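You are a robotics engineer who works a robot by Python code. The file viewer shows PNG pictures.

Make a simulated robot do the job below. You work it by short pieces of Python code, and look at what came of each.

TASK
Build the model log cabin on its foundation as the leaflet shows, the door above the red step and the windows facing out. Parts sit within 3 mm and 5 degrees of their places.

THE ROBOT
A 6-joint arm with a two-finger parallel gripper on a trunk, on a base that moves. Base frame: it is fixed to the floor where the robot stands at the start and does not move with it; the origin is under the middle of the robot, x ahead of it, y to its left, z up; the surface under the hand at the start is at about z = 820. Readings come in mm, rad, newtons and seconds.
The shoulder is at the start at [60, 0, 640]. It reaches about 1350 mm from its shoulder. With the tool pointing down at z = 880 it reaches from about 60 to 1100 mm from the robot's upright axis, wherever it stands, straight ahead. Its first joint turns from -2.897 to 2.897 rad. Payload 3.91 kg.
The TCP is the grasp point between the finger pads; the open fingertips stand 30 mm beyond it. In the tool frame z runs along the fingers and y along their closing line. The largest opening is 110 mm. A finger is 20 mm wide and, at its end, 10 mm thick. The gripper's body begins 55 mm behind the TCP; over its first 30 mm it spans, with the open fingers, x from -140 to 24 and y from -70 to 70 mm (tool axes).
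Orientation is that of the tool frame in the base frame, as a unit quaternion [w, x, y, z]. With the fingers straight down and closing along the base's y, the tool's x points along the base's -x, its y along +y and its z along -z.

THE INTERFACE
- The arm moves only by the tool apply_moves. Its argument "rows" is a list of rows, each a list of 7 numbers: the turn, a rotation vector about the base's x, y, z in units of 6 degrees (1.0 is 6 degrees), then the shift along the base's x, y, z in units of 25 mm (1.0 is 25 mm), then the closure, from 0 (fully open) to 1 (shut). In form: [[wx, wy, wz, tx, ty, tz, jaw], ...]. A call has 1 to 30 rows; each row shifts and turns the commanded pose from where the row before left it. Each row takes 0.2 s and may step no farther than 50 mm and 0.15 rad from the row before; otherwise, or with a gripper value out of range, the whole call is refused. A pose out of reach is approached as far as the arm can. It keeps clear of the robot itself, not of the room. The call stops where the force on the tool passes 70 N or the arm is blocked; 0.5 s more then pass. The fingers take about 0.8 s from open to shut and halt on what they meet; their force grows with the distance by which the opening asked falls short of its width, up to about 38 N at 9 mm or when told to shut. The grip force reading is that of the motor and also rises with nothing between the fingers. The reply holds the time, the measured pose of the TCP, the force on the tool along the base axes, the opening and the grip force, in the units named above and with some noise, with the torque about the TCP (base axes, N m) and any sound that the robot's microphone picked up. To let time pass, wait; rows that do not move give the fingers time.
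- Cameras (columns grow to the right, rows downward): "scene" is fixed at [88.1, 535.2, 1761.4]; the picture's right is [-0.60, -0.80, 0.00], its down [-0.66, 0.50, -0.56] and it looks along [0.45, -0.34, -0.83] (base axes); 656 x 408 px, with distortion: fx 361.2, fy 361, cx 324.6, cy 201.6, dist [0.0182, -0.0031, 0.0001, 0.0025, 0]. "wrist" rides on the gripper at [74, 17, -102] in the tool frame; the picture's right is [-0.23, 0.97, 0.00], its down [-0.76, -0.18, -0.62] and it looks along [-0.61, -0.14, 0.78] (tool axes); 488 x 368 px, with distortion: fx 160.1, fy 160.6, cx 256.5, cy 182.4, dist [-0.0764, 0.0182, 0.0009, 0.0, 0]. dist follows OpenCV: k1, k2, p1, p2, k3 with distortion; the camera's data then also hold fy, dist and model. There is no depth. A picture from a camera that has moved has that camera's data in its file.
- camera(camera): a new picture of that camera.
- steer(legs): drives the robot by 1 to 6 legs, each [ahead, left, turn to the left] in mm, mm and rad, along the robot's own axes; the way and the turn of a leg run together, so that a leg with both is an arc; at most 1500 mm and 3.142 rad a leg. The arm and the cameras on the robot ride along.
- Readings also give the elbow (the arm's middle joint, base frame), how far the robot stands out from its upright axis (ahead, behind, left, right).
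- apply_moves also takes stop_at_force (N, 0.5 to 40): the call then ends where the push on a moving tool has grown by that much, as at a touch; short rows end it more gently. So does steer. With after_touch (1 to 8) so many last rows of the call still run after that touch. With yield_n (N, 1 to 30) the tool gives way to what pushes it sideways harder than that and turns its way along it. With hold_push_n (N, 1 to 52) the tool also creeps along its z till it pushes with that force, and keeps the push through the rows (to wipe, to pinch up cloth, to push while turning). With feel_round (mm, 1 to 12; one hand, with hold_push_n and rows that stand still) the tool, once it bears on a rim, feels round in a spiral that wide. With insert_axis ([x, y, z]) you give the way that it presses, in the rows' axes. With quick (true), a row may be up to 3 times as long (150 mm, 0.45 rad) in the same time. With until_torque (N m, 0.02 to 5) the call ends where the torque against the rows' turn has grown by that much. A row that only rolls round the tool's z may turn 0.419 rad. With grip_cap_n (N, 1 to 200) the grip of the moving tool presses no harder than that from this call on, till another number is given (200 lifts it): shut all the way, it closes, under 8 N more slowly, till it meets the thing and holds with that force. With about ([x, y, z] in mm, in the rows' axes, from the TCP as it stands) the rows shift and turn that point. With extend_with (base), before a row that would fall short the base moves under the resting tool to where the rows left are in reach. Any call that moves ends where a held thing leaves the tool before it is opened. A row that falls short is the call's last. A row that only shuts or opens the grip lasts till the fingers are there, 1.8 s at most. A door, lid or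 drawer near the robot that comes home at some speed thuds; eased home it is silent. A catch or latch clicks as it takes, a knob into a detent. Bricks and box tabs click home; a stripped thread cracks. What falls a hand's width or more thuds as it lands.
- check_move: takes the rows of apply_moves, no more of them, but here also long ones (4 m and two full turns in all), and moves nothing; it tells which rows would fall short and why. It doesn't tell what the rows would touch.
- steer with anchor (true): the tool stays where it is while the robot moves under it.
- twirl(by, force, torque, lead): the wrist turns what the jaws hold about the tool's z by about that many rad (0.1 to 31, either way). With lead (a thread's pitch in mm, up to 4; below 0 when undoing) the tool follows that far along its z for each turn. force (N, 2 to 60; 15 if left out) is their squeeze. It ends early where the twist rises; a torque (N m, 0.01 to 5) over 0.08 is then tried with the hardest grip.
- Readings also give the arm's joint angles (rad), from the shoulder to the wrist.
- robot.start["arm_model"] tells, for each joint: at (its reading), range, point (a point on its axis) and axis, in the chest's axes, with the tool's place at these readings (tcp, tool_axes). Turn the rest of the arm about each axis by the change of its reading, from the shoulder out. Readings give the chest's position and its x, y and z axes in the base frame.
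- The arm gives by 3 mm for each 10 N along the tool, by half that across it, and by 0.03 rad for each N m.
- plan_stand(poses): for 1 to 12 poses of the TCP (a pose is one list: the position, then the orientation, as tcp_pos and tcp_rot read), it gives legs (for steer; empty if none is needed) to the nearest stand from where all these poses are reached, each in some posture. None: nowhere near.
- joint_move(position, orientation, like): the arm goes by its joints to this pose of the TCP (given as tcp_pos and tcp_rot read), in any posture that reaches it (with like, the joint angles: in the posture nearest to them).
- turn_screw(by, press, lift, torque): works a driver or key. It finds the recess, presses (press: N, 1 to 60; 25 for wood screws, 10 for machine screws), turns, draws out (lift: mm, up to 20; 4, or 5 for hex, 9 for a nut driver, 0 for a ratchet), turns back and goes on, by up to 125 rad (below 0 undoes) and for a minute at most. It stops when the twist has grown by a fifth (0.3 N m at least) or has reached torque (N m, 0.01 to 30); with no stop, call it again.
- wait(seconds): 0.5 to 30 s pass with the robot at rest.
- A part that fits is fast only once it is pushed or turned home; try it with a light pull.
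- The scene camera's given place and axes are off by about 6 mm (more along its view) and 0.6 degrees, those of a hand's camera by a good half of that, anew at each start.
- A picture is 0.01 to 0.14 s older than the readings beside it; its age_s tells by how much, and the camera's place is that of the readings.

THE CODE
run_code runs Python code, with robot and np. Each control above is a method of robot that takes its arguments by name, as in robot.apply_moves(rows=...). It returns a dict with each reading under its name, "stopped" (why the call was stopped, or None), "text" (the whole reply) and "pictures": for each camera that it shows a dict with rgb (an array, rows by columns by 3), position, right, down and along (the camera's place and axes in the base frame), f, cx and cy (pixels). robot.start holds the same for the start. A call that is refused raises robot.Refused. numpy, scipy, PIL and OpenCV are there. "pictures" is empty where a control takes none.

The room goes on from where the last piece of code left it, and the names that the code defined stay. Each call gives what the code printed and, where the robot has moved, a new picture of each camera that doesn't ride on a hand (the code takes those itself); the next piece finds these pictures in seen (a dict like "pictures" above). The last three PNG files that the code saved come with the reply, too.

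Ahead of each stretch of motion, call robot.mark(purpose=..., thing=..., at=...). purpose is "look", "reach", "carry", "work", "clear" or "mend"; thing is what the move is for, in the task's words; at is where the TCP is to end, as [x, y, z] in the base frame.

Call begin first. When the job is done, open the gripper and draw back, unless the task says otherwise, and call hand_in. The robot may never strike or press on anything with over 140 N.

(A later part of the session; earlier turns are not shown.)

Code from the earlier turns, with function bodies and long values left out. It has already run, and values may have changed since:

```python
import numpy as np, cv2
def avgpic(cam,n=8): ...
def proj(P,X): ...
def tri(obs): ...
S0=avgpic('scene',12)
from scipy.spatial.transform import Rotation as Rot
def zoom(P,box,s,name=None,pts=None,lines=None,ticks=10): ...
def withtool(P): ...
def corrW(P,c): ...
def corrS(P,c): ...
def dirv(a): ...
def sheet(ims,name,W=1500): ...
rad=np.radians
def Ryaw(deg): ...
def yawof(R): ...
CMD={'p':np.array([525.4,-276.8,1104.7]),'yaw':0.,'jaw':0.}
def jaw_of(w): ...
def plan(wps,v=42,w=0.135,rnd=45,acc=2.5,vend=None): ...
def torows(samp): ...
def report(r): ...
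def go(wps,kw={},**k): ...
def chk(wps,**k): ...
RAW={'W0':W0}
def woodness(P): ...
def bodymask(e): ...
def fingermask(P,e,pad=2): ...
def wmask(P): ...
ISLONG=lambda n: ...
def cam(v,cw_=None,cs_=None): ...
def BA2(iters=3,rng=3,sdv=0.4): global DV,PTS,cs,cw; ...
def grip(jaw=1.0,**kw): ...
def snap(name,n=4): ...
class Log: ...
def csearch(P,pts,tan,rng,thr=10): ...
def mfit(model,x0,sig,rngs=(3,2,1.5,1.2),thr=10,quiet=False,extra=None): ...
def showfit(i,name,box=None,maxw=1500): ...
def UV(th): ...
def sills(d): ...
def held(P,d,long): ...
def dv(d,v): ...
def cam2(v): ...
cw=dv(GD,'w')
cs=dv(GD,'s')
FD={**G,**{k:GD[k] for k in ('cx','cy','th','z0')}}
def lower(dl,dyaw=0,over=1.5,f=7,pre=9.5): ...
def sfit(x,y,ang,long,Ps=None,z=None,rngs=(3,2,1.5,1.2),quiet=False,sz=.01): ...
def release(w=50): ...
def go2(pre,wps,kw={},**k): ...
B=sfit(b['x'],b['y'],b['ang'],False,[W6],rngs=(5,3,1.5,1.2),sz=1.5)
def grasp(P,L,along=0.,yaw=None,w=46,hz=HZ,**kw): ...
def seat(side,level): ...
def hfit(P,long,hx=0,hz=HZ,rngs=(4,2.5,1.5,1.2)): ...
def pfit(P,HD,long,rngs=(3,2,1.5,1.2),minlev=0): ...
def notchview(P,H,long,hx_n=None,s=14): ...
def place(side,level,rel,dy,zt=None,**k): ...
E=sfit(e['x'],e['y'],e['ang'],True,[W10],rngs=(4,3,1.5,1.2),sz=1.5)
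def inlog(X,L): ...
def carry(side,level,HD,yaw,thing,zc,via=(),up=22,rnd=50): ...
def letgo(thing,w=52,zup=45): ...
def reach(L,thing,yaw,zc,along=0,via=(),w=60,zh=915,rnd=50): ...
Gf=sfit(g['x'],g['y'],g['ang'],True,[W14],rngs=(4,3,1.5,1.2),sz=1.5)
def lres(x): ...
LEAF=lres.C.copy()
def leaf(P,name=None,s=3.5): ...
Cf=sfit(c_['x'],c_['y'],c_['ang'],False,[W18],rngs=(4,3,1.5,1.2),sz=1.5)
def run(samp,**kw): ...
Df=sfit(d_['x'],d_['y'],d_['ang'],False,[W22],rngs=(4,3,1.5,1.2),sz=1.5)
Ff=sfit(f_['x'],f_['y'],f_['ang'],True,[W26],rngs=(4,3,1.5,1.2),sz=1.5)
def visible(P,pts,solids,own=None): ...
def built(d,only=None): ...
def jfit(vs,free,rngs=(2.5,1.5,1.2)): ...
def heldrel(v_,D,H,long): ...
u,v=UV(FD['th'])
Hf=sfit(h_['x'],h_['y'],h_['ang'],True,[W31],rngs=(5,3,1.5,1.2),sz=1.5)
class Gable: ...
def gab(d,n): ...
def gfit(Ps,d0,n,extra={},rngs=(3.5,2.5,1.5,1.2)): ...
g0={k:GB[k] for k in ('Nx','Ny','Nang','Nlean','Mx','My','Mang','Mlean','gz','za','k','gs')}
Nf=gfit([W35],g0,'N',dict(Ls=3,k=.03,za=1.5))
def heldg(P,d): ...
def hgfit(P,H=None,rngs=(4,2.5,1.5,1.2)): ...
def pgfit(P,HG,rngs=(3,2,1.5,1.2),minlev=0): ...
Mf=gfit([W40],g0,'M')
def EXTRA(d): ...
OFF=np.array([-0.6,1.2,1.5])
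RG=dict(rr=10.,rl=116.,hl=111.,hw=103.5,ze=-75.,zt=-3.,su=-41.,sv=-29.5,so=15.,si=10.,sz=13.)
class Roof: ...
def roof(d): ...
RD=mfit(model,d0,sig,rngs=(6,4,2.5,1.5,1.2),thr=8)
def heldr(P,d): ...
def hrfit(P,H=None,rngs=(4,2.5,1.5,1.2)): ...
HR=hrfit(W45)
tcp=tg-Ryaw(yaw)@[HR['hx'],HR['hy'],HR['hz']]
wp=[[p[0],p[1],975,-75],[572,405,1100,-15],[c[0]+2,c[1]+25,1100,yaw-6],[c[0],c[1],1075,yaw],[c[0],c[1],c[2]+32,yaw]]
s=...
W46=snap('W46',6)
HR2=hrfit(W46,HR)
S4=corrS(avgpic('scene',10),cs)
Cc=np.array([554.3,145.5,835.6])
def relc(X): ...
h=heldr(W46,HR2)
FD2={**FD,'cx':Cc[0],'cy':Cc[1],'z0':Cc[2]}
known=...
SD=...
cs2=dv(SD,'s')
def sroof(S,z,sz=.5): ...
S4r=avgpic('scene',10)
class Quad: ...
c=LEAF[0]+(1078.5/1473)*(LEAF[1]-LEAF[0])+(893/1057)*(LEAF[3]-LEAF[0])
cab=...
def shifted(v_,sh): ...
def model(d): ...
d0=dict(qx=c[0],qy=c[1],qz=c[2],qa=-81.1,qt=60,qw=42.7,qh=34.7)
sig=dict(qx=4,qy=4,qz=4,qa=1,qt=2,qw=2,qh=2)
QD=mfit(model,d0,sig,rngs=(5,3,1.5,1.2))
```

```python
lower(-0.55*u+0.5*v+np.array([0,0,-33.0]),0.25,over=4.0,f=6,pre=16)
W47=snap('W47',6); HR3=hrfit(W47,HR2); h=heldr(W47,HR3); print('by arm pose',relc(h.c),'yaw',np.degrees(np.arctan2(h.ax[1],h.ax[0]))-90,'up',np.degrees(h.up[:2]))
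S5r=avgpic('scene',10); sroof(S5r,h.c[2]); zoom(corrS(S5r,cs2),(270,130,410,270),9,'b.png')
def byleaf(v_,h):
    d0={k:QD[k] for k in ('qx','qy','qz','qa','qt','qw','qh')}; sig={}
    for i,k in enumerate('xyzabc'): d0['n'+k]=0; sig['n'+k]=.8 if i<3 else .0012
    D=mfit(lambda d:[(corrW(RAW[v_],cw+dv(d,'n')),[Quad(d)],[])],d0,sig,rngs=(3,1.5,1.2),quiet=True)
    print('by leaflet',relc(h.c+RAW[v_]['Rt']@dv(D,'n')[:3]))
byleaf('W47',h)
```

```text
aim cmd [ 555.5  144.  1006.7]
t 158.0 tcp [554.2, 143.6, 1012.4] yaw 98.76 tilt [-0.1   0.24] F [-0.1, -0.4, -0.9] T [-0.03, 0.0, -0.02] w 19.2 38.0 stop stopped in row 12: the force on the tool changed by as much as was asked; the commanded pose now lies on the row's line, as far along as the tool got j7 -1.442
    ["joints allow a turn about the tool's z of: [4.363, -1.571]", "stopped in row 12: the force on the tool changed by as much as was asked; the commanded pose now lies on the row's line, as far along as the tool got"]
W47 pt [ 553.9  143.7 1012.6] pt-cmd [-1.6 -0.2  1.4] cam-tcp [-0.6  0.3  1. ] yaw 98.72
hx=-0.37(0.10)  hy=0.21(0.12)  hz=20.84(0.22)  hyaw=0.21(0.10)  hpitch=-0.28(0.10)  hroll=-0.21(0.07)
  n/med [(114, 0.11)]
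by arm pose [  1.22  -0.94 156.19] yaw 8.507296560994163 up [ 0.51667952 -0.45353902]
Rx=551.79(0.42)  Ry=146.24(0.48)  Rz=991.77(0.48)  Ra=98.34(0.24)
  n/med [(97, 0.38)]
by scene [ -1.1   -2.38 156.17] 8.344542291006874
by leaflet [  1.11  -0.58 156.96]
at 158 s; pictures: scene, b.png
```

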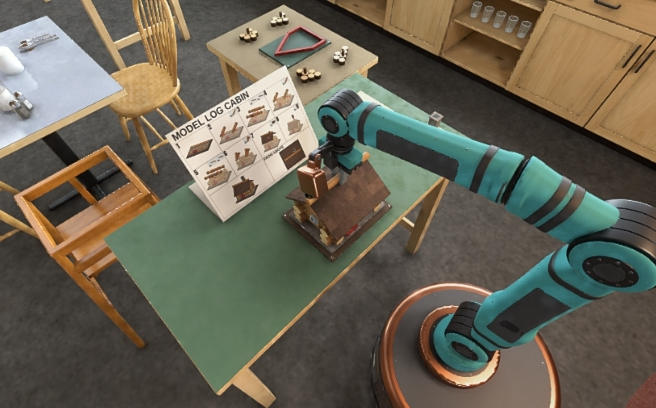

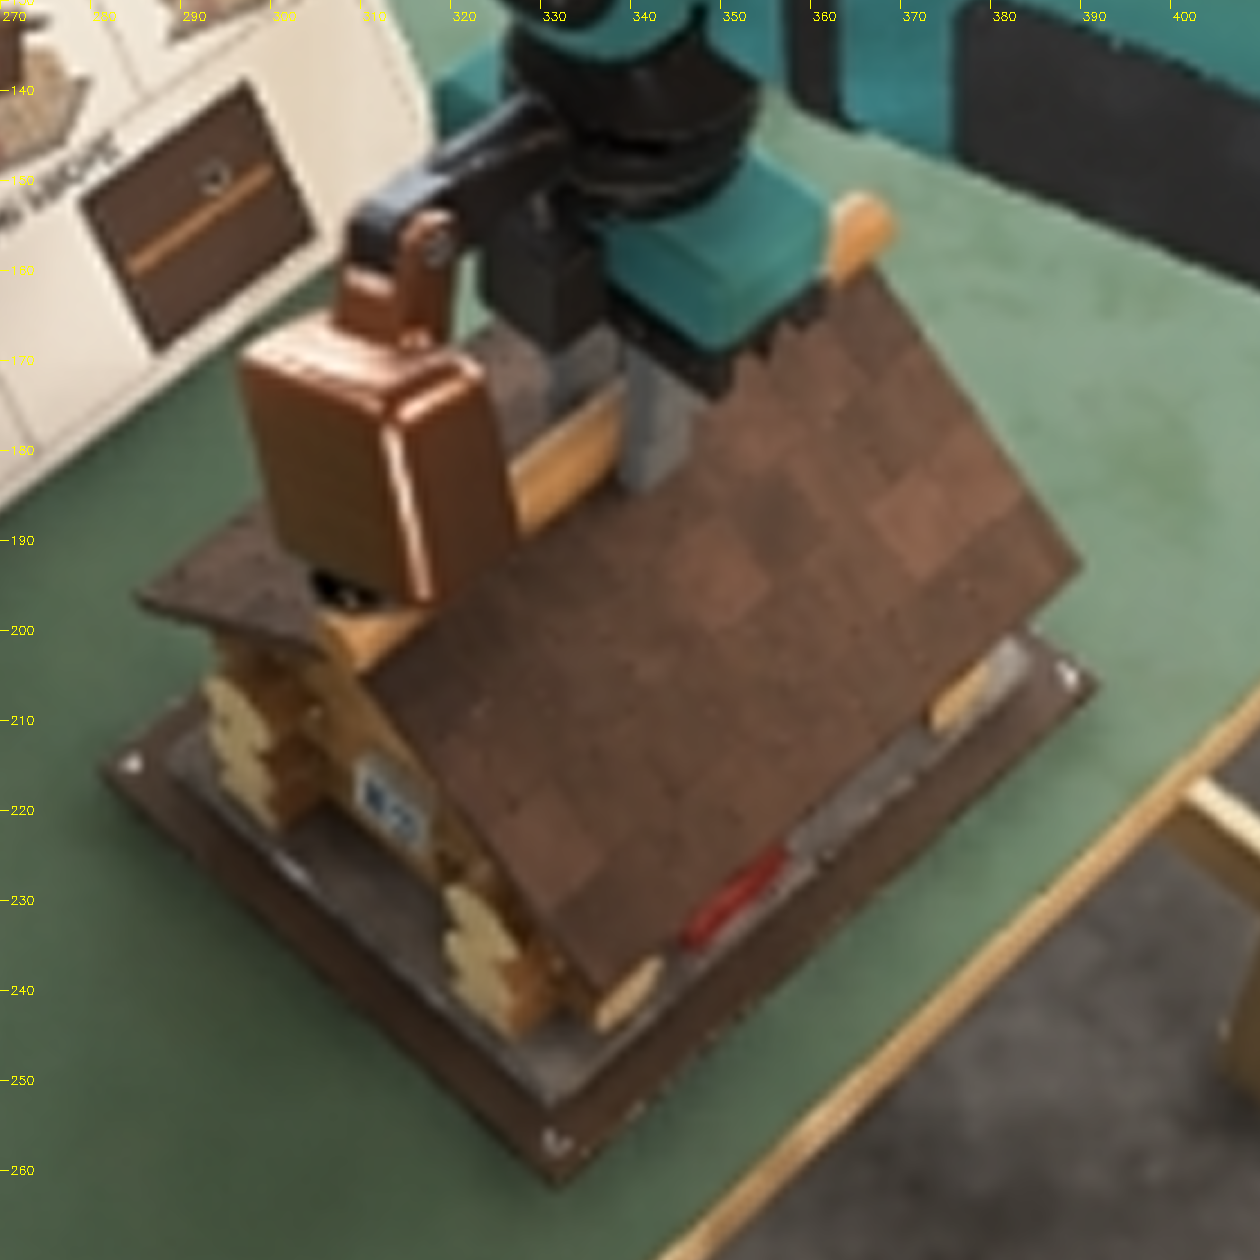

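```python
class RoofS(Roof):
    sel=None
    def edges(s,P):
        p,t,k=Roof.edges(s,P); q=(p-s.c)@s.M.T
        keep=RoofS.sel(q); k=np.where(keep,k,-1); return p,t,k
# roof axis points to the cabin's left here; side +y of the roof frame is the front
RoofS.sel=staticmethod(lambda q:((q[:,1]>103)&(q[:,2]<-70))|((q[:,0]<-111)&(q[:,1]>-8))|((q[:,1]<-103)&(q[:,0]>75))|((q[:,0]>115)&(q[:,1]>0)))
def sroof2(S,z,sz,up):
    P=corrS(S,cs2)
    D=mfit(lambda d:[(P,[RoofS([d['Rx'],d['Ry'],d['Rz']],rad(d['Ra']),up=up)],[])],dict(Rx=554,Ry=144.5,Rz=z,Ra=98.3),dict(Rx=3,Ry=3,Rz=sz,Ra=1),rngs=(2,1.5,1.2),quiet=True)
    print('by scene',relc(np.array([D['Rx'],D['Ry'],D['Rz']])),round(D['Ra']-90,2)); return D
h46=heldr(W46,HR2)
sroof2(S4r,h46.c[2],.1,h46.up); a_=showfit(0,None,(275,135,400,245),740)
sroof2(S5r,h.c[2],.1,h.up); b_=showfit(0,None,(275,135,400,245),740); sheet([a_,b_],'a.png')
```

```text
by scene [  0.72  -1.63 184.85] 8.08
by scene [ -1.5   -2.63 156.18] 8.42
at 158 s; pictures: a.png
```

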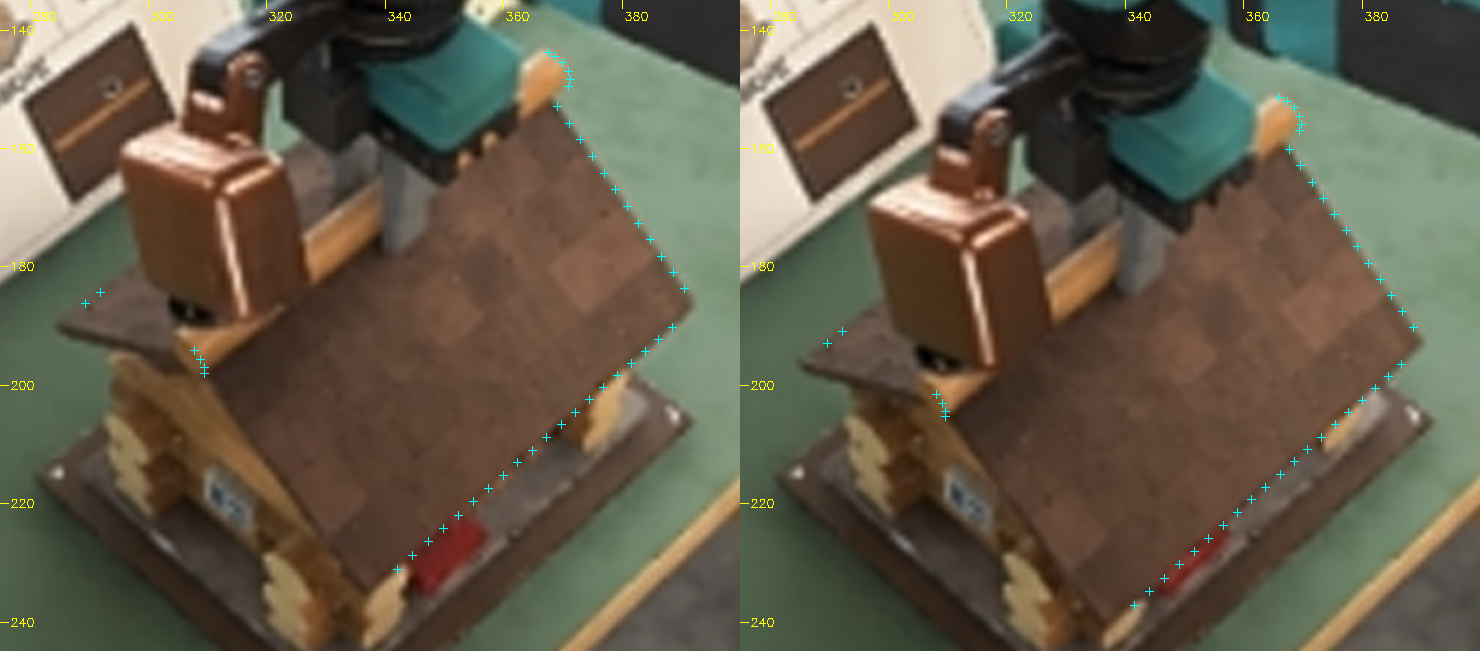

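```python
letgo('roof',w=46,zup=50)
p=CMD['p']; k_=np.array([627,-339.8,0])-OFF
robot.mark(purpose='reach',thing='chimney',at=[627,-339.8,900])
go([[p[0],p[1],1075],[590,-80,1070,98.6,jaw_of(60)],[k_[0],k_[1],985,98.6,jaw_of(64)],[k_[0],k_[1],938,98.6,jaw_of(64)]],rnd=40)
W48=snap('W48',6); zoom(W48,(190,70,320,210),8,'a.png')
zoom(cam2('W14'),(125,95,230,195),10,'c.png')
S6r=avgpic('scene',12); zoom(corrS(S6r,cs2),(270,140,410,270),9,'b.png')
```

```text
t 158.5 tcp [555.2, 143.3, 1011.4] yaw 98.67 tilt [-0.26  0.22] F [-0.4, 1.0, 0.1] T [-0.02, -0.01, -0.01] w 46.1 0.1 stop None j7 -1.442
    ['mean force: [0.12, -0.14, -0.88]', "joints allow a turn about the tool's z of: [4.363, -1.571]"]
t 163.4 tcp [626.2, -339.7, 938.4] yaw 98.92 tilt [-0.25  0.06] F [-0.2, 0.3, -0.6] T [0.04, 0.01, -0.01] w 63.6 0.0 stop None j7 -2.267
    ["joints allow a turn about the tool's z of: [5.236, -0.698]"]
W48 pt [ 626.9 -339.   937.5] pt-cmd [-0.7  2.  -0.5] cam-tcp [ 1.4  1.4 -1.2] yaw 98.93
at 163 s; pictures: scene, a.png, c.png, b.png
```

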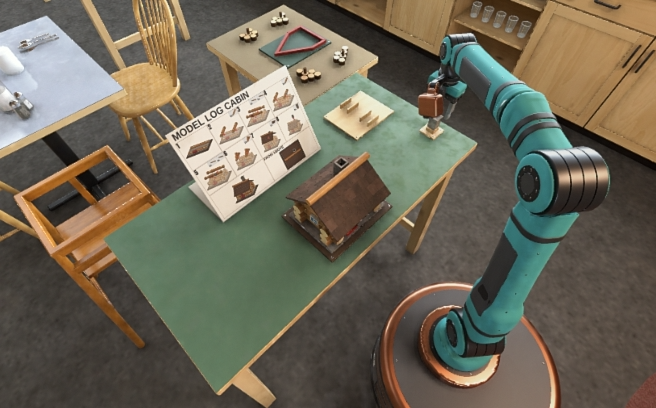

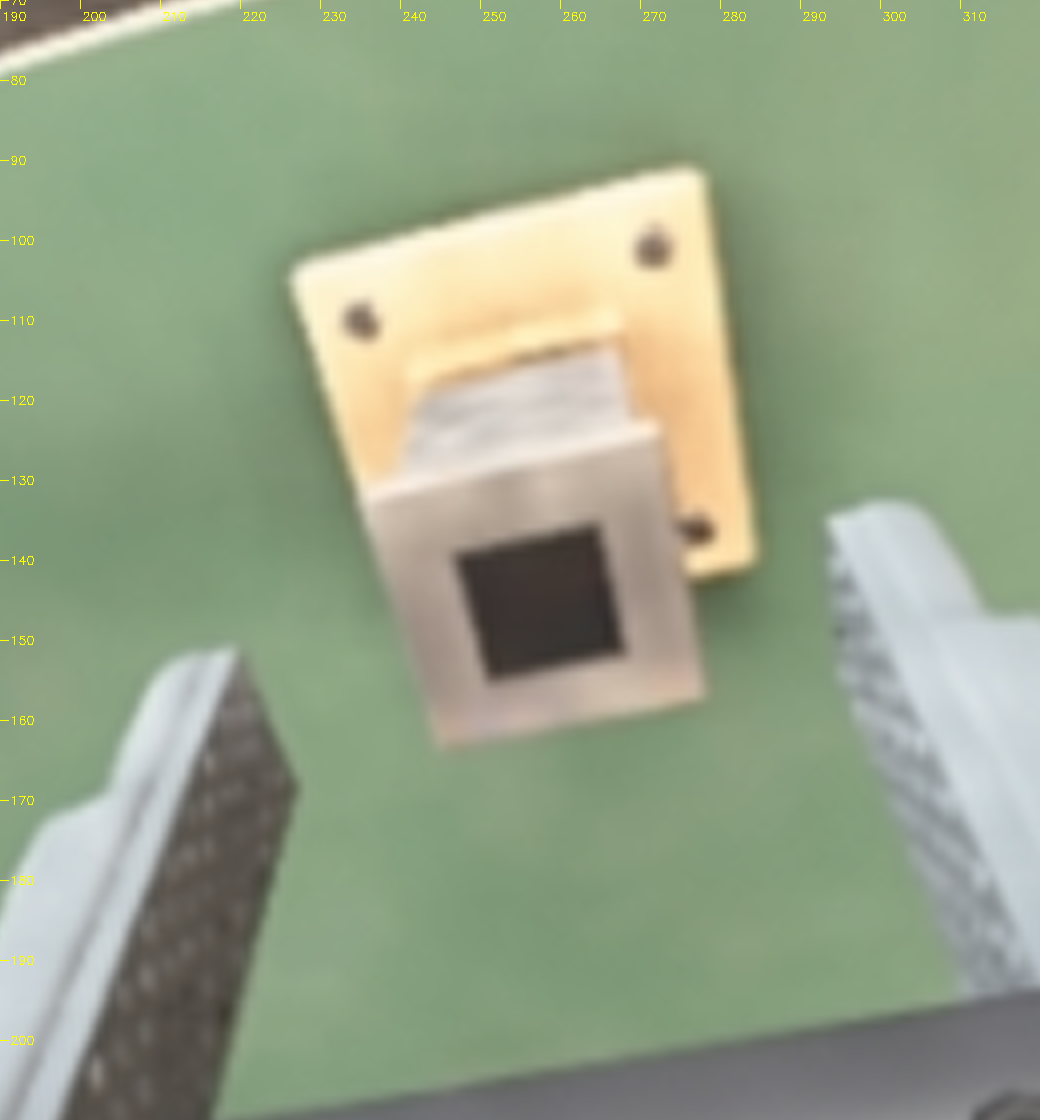

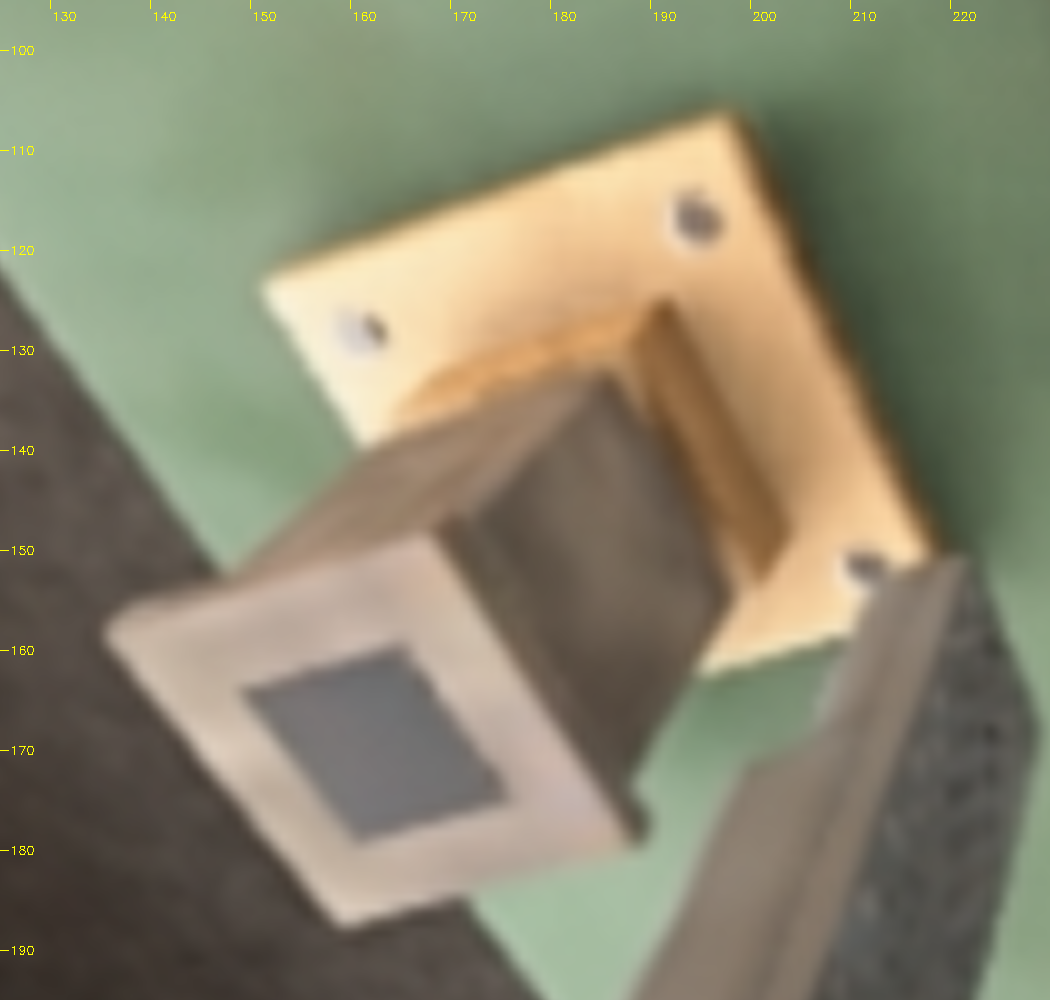

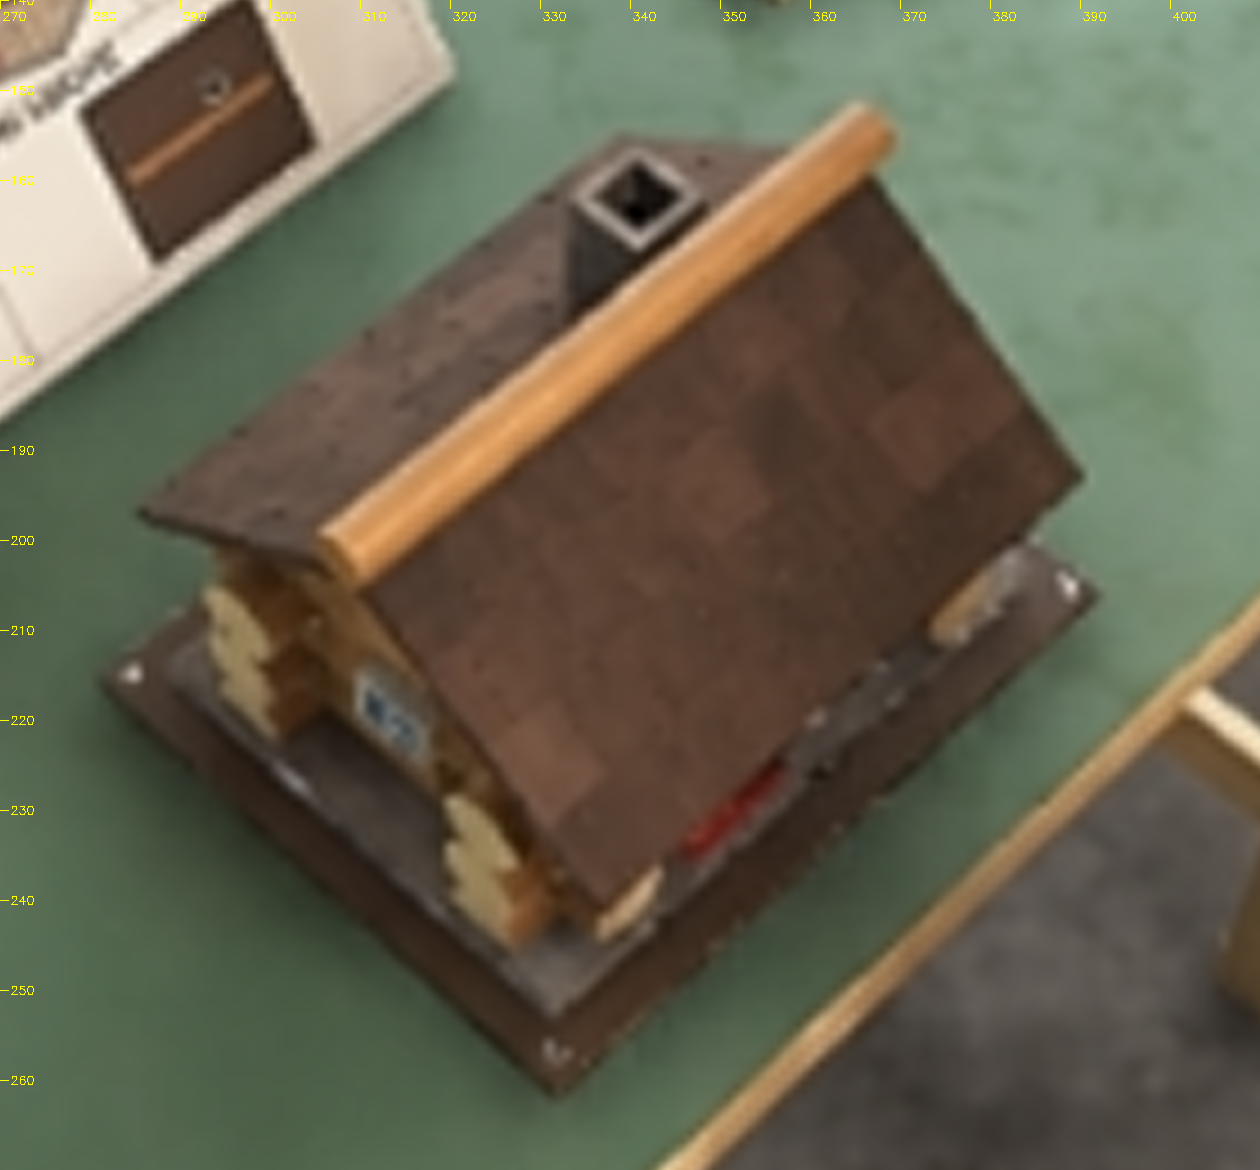

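```python
CG=dict(co=17.,ci=8.5,cb=14.,zb=46.,ct=4.)
class Chim:
    def __init__(s,c,ax,g=None,up=(0,0,1)):
        s.g={**CG,**{k:v_ for k,v_ in (g or {}).items() if k in CG}}; s.c=np.array(c,float); s.ax=dirv(ax) if np.isscalar(ax) else np.array(ax,float)
        s.sd=np.cross(up,s.ax); s.sd/=np.linalg.norm(s.sd); s.up=np.cross(s.ax,s.sd); s.M=np.array([s.ax,s.sd,s.up])
    def sdf(s,X):
        g=s.g; q=(X-s.c)@s.M.T; m=np.abs(q[...,:2]).max(-1); z=q[...,2]
        return np.minimum(np.max([m-g['co'],z,-z-g['ct']],0),np.max([m-g['cb'],z,-z-g['zb']],0))
    def edges(s,P):
        g=s.g; p=[];t=[]; w=s.M@(P['position']-s.c); k=[]
        def seg(a,b,n,ok=True):
            a=np.array(a,float);b=np.array(b,float)
            for f in np.linspace(.12,.88,n): p.append(a+f*(b-a)); t.append((b-a)/np.linalg.norm(b-a)); k.append(2 if ok else -1)
        for sg in (1,-1):
            for h,z,n in ((g['co'],0,8),(g['ci'],0,6),(g['cb'],-g['zb'],6)):
                seg([-h,sg*h,z],[h,sg*h,z],n,z<0 or h<12 or sg*w[1]<h); seg([sg*h,-h,z],[sg*h,h,z],n,z<0 or h<12 or sg*w[0]<h)
            for s2 in (1,-1): seg([sg*g['cb'],s2*g['cb'],-g['zb']],[sg*g['cb'],s2*g['cb'],-g['ct']],8)
        return np.array(p)@s.M+s.c,np.array(t)@s.M,np.array(k)
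vs=['W48','W14','W15','W0']
def model(d): return [(corrW(RAW[v_],cw+dv(d,v_)),[Chim([d['x'],d['y'],d['z']],rad(d['ang']),d)],[]) for v_ in vs]
d0=dict(CG,x=627,y=-339.8,z=888.4,ang=98.5); sig=dict(x=2,y=2,z=2,ang=3,co=2,ci=2,cb=2,zb=6)
for v_ in vs:
    for k in 'xyz': d0[v_+k]=0; sig[v_+k]=.7
CD=mfit(model,d0,sig,rngs=(4,2.5,1.5,1.2),thr=8)
sheet([showfit(0,None,(215,85,300,175),700),showfit(1,None,(125,100,225,195),750)],'a.png')
print('stand socket top corner',tri([(cam2('W14'),(188.3,129.7)),(cam2('W0'),(245.0,141.5))]))
for z in (153,155,157): sroof(S6r,Cc[2]+z,.05)
sroof(S6r,Cc[2]+155,5); showfit(0,'b.png',(275,145,400,245),1100)
```

```text
x=626.68(0.42)  y=-339.30(0.42)  z=890.63(0.60)  ang=97.93(0.25)  co=17.68(0.13)  ci=8.92(0.08)  cb=14.91(0.09)  zb=46.54(0.41)  W48x=0.57(0.58)  W48y=0.39(0.39)  W48z=0.15(0.56)  W14x=-0.17(0.39)  W14y=-0.11(0.49)  W14z=0.05(0.49)  W15x=0.31(0.39)  W15y=-0.13(0.51)  W15z=0.12(0.48)  W0x=-0.45(0.47)  W0y=0.81(0.42)  W0z=-0.06(0.63)
  n/med [(65, 0.19), (71, 0.11), (56, 0.16), (66, 0.11)]
stand socket top corner (array([ 610.33023992, -327.47446576,  835.57004868]), [array([ 0.02, -0.17]), array([-0.01,  0.08])])
Rx=553.85(0.21)  Ry=144.49(0.29)  Rz=988.60(0.05)  Ra=98.61(0.19)
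  n/med [(144, 0.07)]
by scene [  0.93  -0.59 153.  ] 8.613598789665517
Rx=552.57(0.21)  Ry=145.64(0.28)  Rz=990.60(0.05)  Ra=98.60(0.18)
  n/med [(144, 0.08)]
by scene [ -0.39  -1.69 155.  ] 8.602354083355891
Rx=551.30(0.21)  Ry=146.72(0.28)  Rz=992.60(0.05)  Ra=98.58(0.18)
  n/med [(146, 0.11)]
by scene [ -1.64  -2.79 157.  ] 8.581425189647831
Rx=552.23(0.99)  Ry=145.92(0.92)  Rz=991.13(1.57)  Ra=98.59(0.18)
  n/med [(144, 0.09)]
by scene [ -0.71  -1.98 155.53] 8.59193642036179
at 163 s; pictures: a.png, b.png
```

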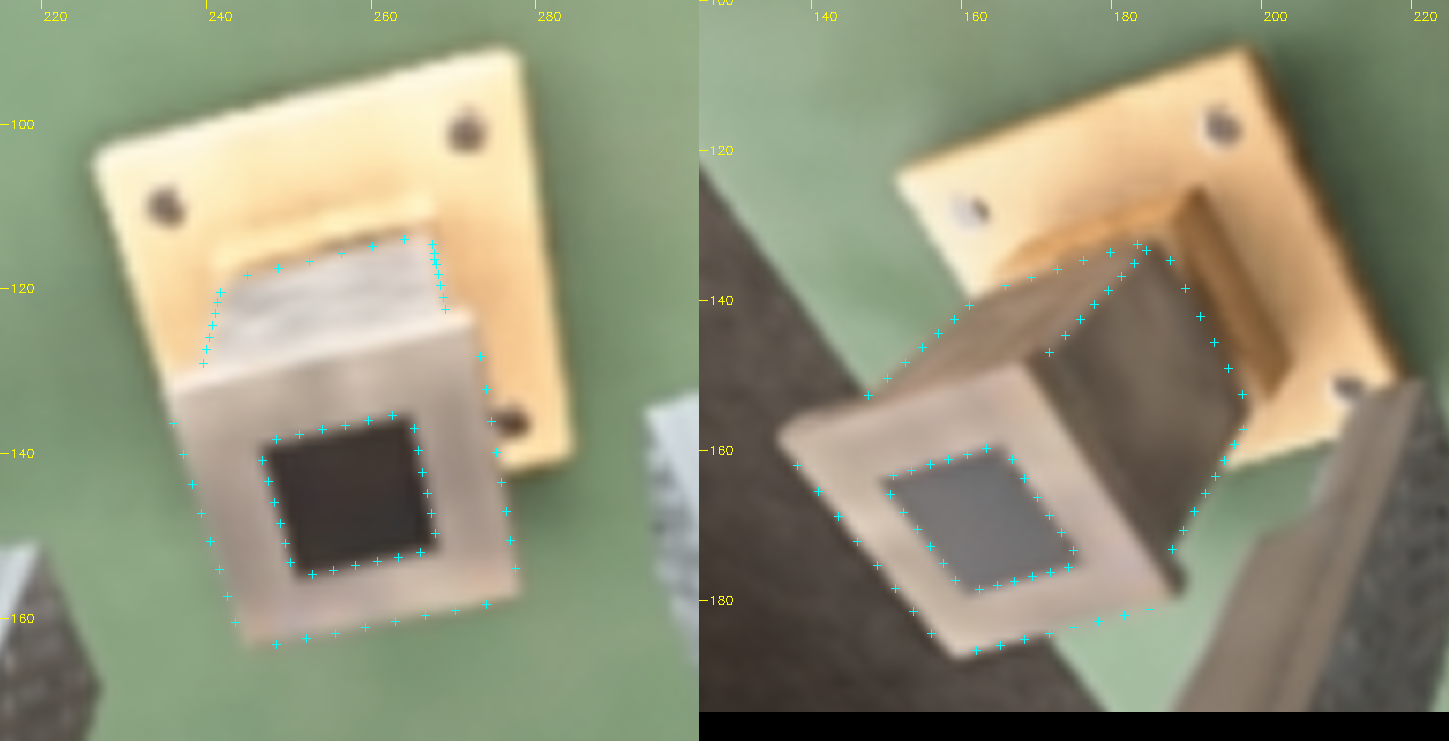

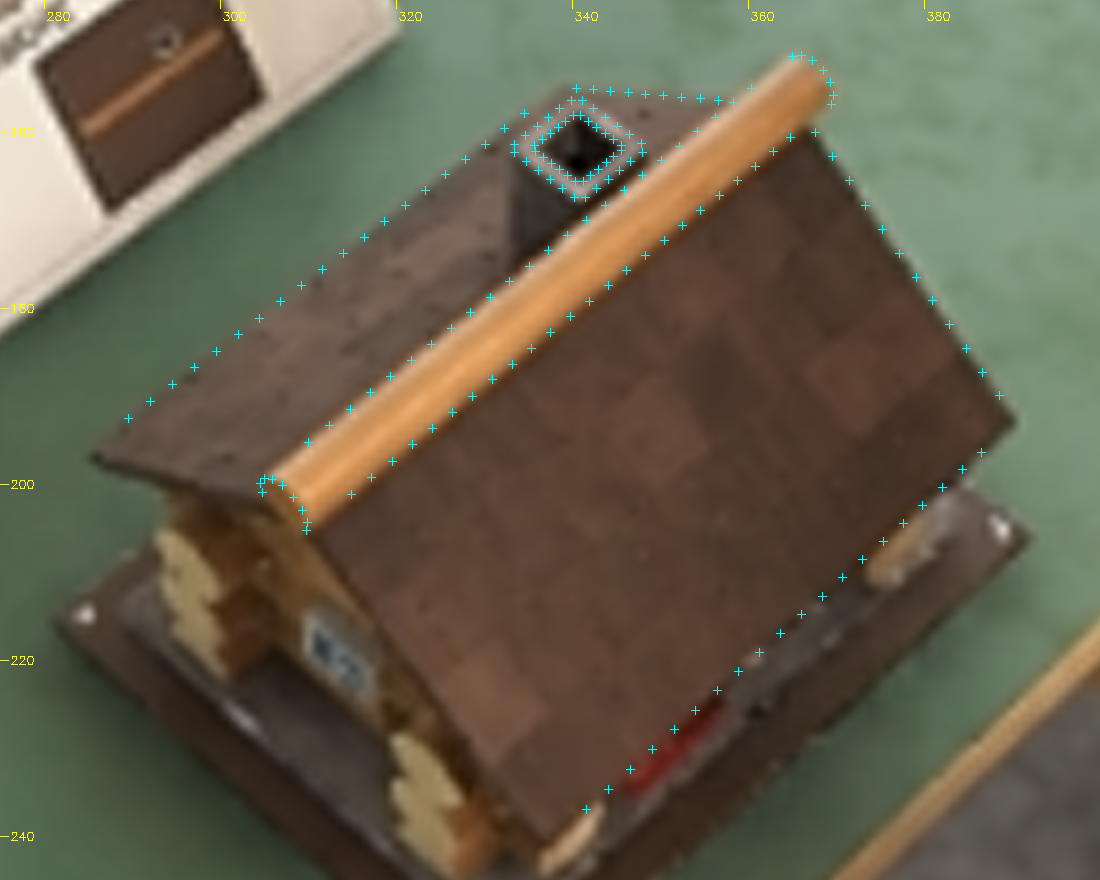

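```python
CG.update({k:CD[k] for k in CG})
P=dict(W48); P['pt']=W48['pt']+W48['Rt']@dv(CD,'W48')[:3]
grasp(P,dict(x=CD['x'],y=CD['y'],z=CD['z'],ang=CD['ang']),w=50,hz=10,grip_cap_n=25)
W49=snap('W49',6)
def heldc(P,d):
    R=P['Rt']@Rot.from_euler('xyz',[d.get('hroll',0),d.get('hpitch',0),d.get('hyaw',0)],degrees=True).as_matrix()
    return Chim(P['pt']+P['Rt']@[d['hx'],d['hy'],d['hz']],-R[:,0],up=-R[:,2])
def hcfit(P,H=None,rngs=(4,2.5,1.5,1.2)):
    H=H or dict(hx=0,hy=0,hz=10,hyaw=0,hpitch=0,hroll=0)
    return mfit(lambda d:[(P,[heldc(P,d)],[])],H,dict(hx=3,hy=.5,hz=1.5,hyaw=.7,hpitch=1.5,hroll=1.5),rngs=rngs,thr=8)
HC=hcfit(W49); showfit(0,'a.png',(195,85,320,215),1000)
```

```text
grasp dl [  0.1   0.3 -36.8] -0.99
t 165.5 tcp [627.6, -340.0, 901.4] yaw 97.95 tilt [-0.25  0.06] F [0.5, 0.5, 0.2] T [0.0, -0.01, 0.04] w 35.0 22.0 stop None j7 -2.248
    ['mean force: [0.15, 0.12, -0.03]', "joints allow a turn about the tool's z of: [5.236, -0.698]"]
W49 pt [ 627.  -339.9  901.9] pt-cmd [-0.7  0.8  0.7] cam-tcp [-1.2  0.3  1.6] yaw 97.81
hx=0.44(0.37)  hy=-0.00(0.13)  hz=9.23(0.58)  hyaw=-0.08(0.49)  hpitch=3.01(0.41)  hroll=-0.11(0.33)
  n/med [(54, 0.21)]
at 166 s; pictures: scene, a.png
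```

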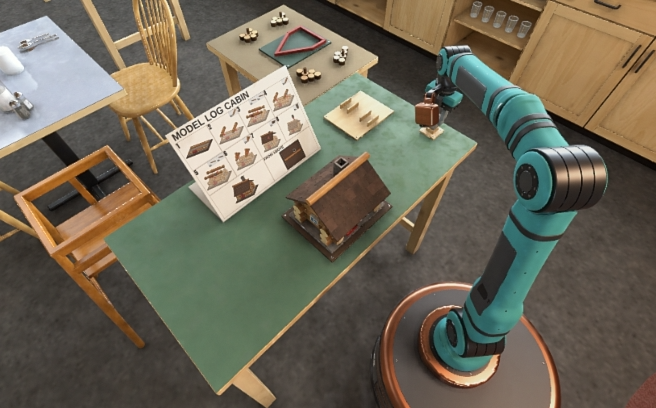

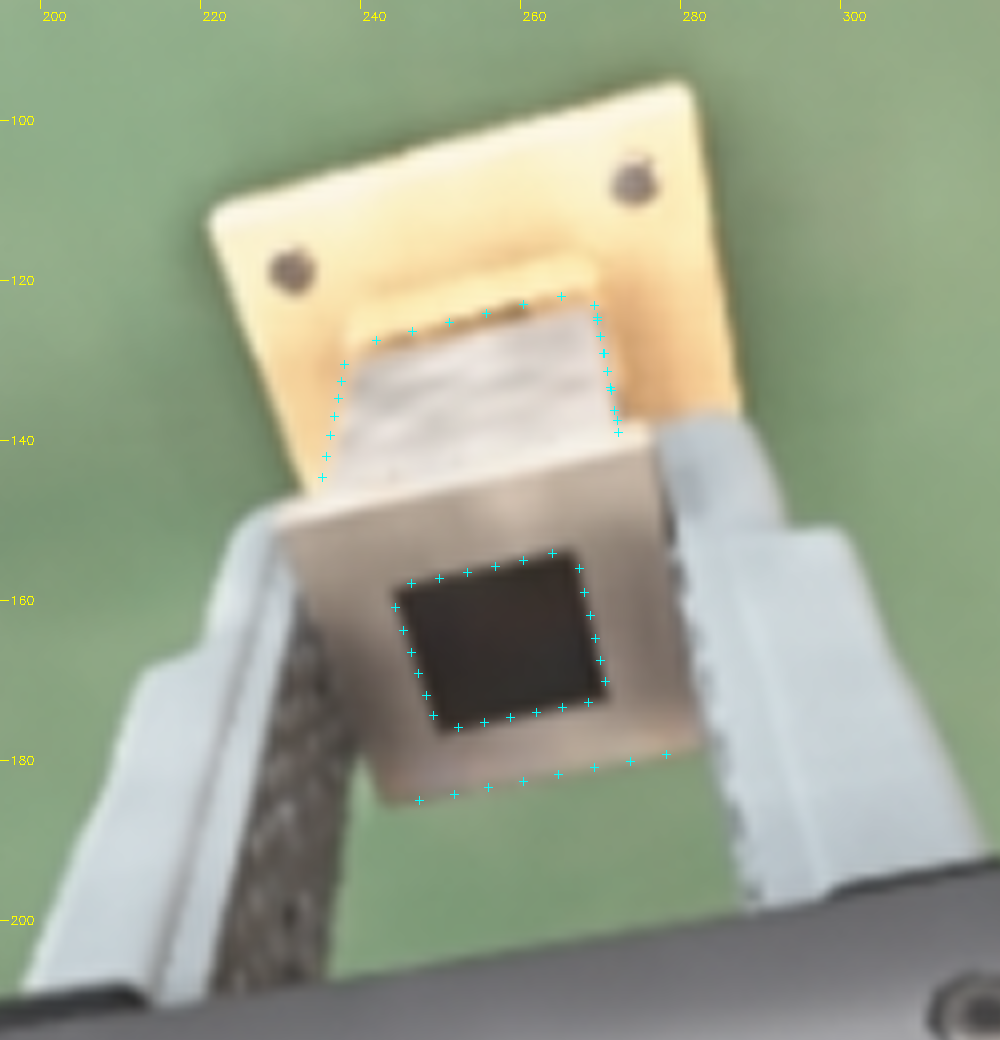

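```python
sk=Cc+(39.7+0.3)*u+(30-0.9)*v+[0,0,154.6+6.2]; yaw=98.6
tcp=sk+[0,0,46.5+10]; c=tcp-OFF; p=CMD['p']
robot.mark(purpose='carry',thing='chimney',at=tcp.round(1).tolist())
go([[p[0],p[1],975],[605,-110,1112,yaw],[c[0],c[1],1112,yaw],[c[0],c[1],c[2]+33,yaw]],rnd=40)
W50=snap('W50',8)
HC2=hcfit(W50,{**HC,'hpitch':0,'hx':0,'hz':10}); showfit(0,'b.png',(205,95,305,200),900)
def rfit(P,H,rngs=(4,2.5,1.5,1.2)):
    hc=heldc(P,H); m=lambda d:[(P,[roof(d)],[hc])]
    c0=Cc+0.3*u-0.9*v+[0,0,154.6]
    D=mfit(m,dict(Rx=c0[0],Ry=c0[1],Rz=c0[2],Ra=-81.4+180),dict(Rx=2,Ry=2,Rz=1.5,Ra=.7),rngs=rngs,thr=8); return D
R50=rfit(W50,HC2); showfit(0,'a.png',(60,0,420,230))
print(relc(np.array([R50['Rx'],R50['Ry'],R50['Rz']])))
```

```text
t 169.8 tcp [588.7, 110.4, 1083.7] yaw 98.67 tilt [-0.07 -0.09] F [0.9, 0.9, -0.6] T [-0.01, -0.01, -0.04] w 35.0 22.3 stop None j7 -1.517
    ["joints allow a turn about the tool's z of: [4.538, -1.396]"]
W50 pt [ 588.2  110.7 1083.3] pt-cmd [-1.3  1.7 -1.1] cam-tcp [-1.   0.5 -0.2] yaw 98.86
hx=0.47(0.36)  hy=-0.02(0.13)  hz=9.30(0.55)  hyaw=0.22(0.51)  hpitch=1.69(0.41)  hroll=-0.97(0.31)
  n/med [(56, 0.19)]
Rx=553.71(0.17)  Ry=144.19(0.11)  Rz=990.33(0.37)  Ra=98.74(0.11)
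  n/med [(95, 0.2)]
[  1.21  -0.78 154.73]
at 170 s; pictures: scene, b.png, a.png
```

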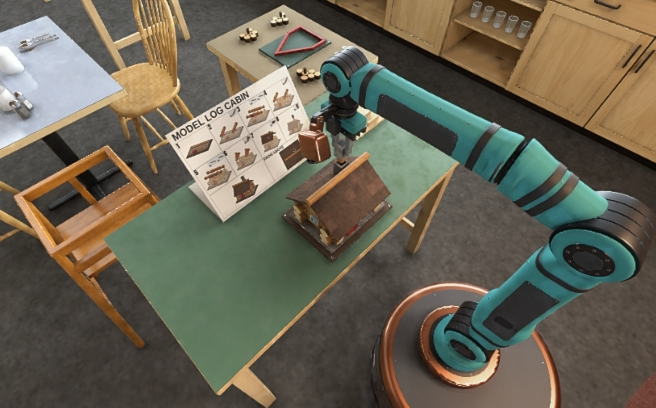

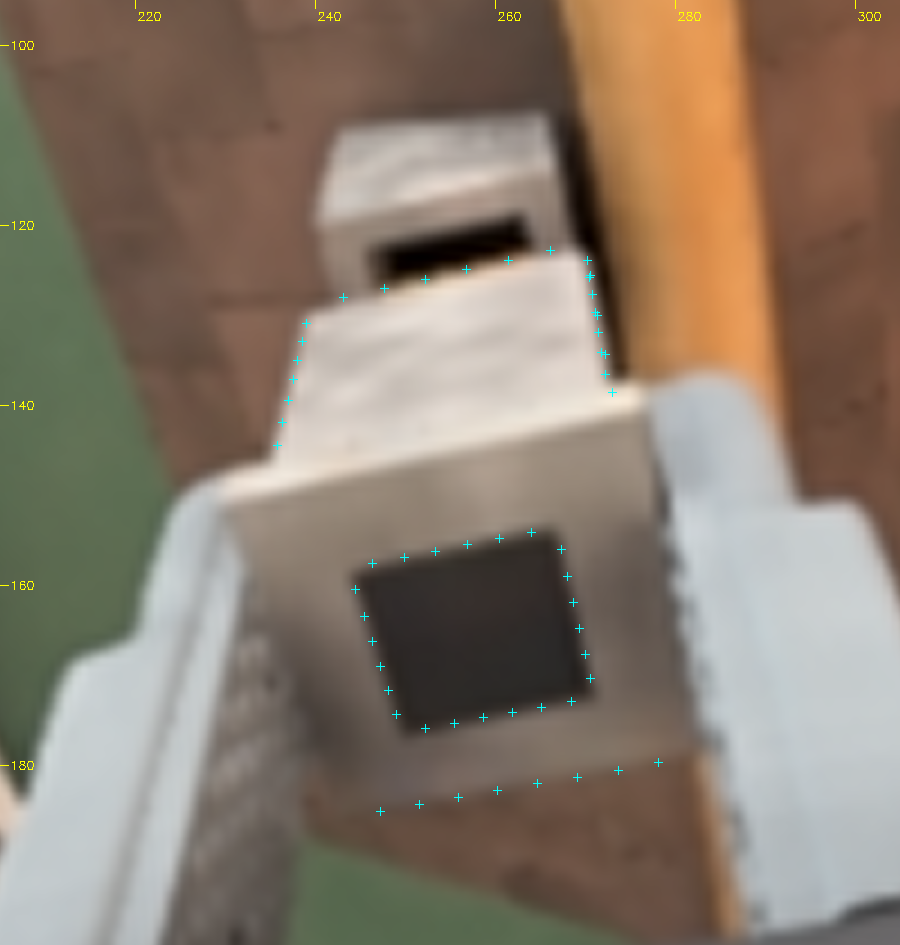

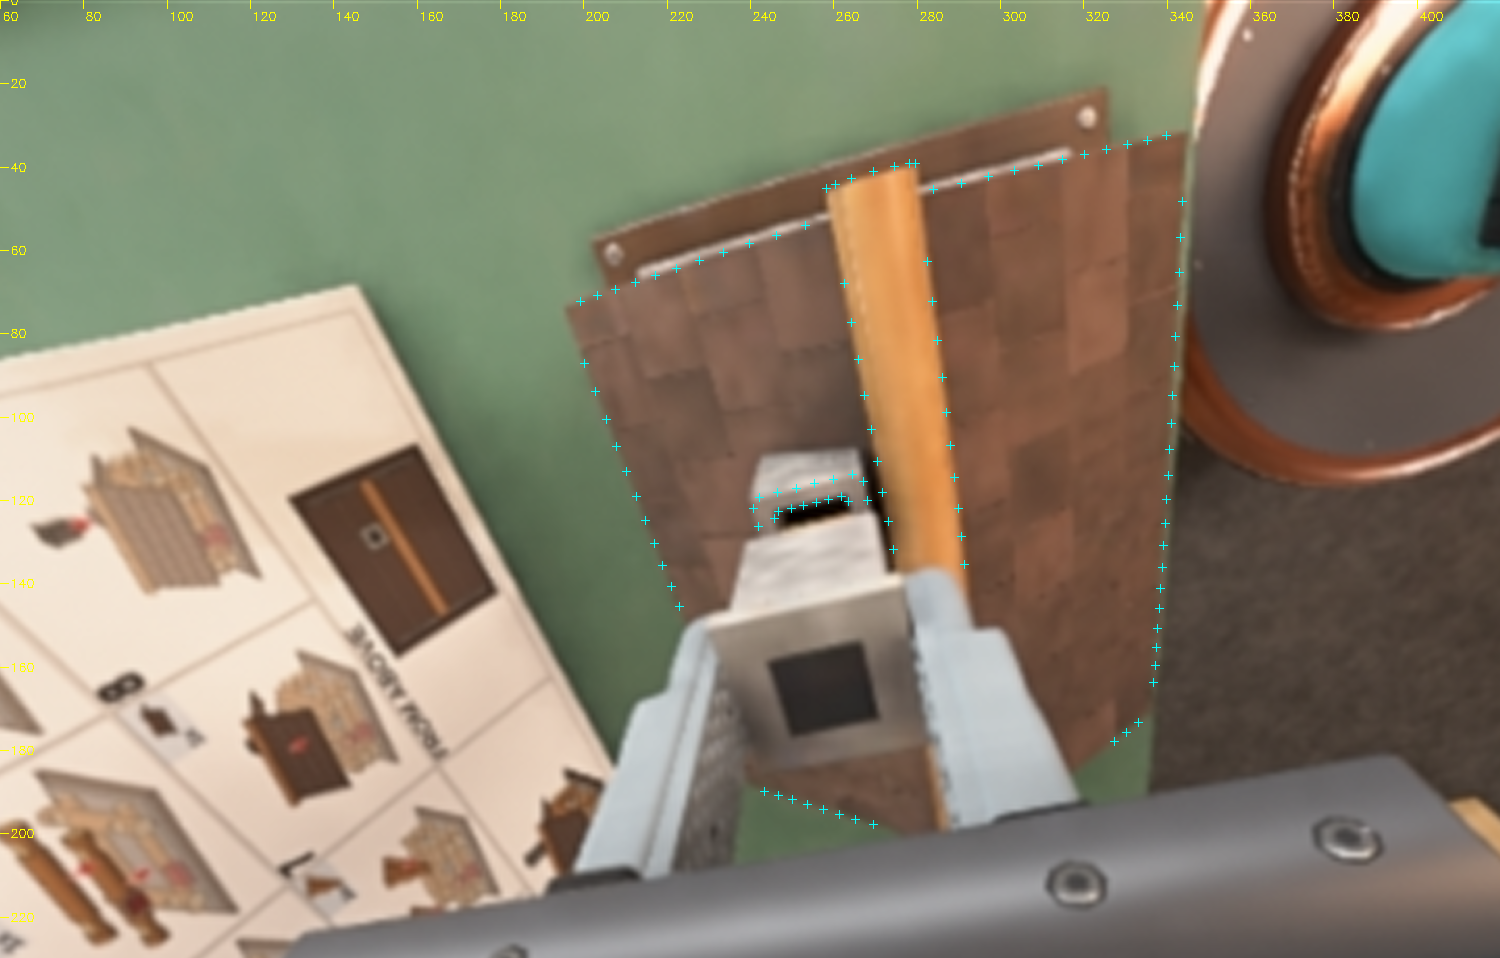

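```python
def toolplane(P,z,xr,yr,s=20):
    xs=np.arange(xr[1],xr[0],-1/s); ys=np.arange(yr[0],yr[1],1/s); X,Y=np.meshgrid(xs,ys,indexing='ij')
    uv=proj(P,np.stack([X,Y,np.full_like(X,z)],-1)@P['Rt'].T+P['pt']).astype(np.float32)
    f=cv2.remap(P['rgbf'],uv[...,0],uv[...,1],cv2.INTER_CUBIC); im=np.clip(f,0,255).astype(np.uint8).copy()
    for y in range(yr[0],yr[1],2): c=int((y-yr[0])*s); cv2.line(im,(c,0),(c,8),(0,0,255),1); cv2.putText(im,str(y),(c-8,22),0,.35,(0,0,255),1)
    for x in range(xr[0],xr[1],2): r=int((xr[1]-x)*s); cv2.line(im,(0,r),(8,r),(0,0,255),1); cv2.putText(im,str(x),(10,r+4),0,.35,(0,0,255),1)
    return im,f,xs,ys
RF=roof(R50); skc=np.array([RG['su'],RG['sv'],RG['sz']])@RF.M+RF.c; st=W50['Rt'].T@(skc-W50['pt']); print('socket in tool frame',st.round(2))
a_,f,xs,ys=toolplane(W50,55.8,(8,26),(-18,18)); b_=toolplane(W50,75.8,(2,20),(-18,18))[0]; c_=toolplane(W50,st[2],(2,20),(-18,18))[0]; d_=toolplane(W49,55.8,(8,26),(-18,18))[0]
sheet([a_,b_,c_,d_],'a.png')
for yy in (-12.5,0,12.5):
    j=np.argmin(np.abs(ys-yy)); print(yy,[(round(xs[i],1),f[i,j-20:j+20].mean(0).round().astype(int).tolist()) for i in range(140,260,12)])
```

```text
socket in tool frame [ 1.32 -1.08 86.79]
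-12.5 [(19.0, [117, 91, 78]), (18.4, [115, 90, 77]), (17.8, [109, 85, 73]), (17.2, [109, 87, 76]), (16.6, [122, 102, 91]), (16.0, [153, 136, 127]), (15.4, [186, 171, 162]), (14.8, [206, 194, 186]), (14.2, [209, 198, 190]), (13.6, [206, 197, 189])]
0 [(19.0, [5, -1, -2]), (18.4, [8, -1, -3]), (17.8, [30, 18, 7]), (17.2, [76, 60, 42]), (16.6, [135, 116, 94]), (16.0, [195, 175, 153]), (15.4, [225, 208, 188]), (14.8, [237, 222, 207]), (14.2, [234, 222, 210]), (13.6, [231, 221, 211])]
12.5 [(19.0, [134, 118, 108]), (18.4, [132, 116, 106]), (17.8, [129, 112, 103]), (17.2, [129, 112, 103]), (16.6, [139, 123, 113]), (16.0, [170, 154, 145]), (15.4, [205, 191, 182]), (14.8, [223, 209, 201]), (14.2, [222, 209, 201]), (13.6, [220, 208, 200])]
at 170 s; pictures: a.png
```

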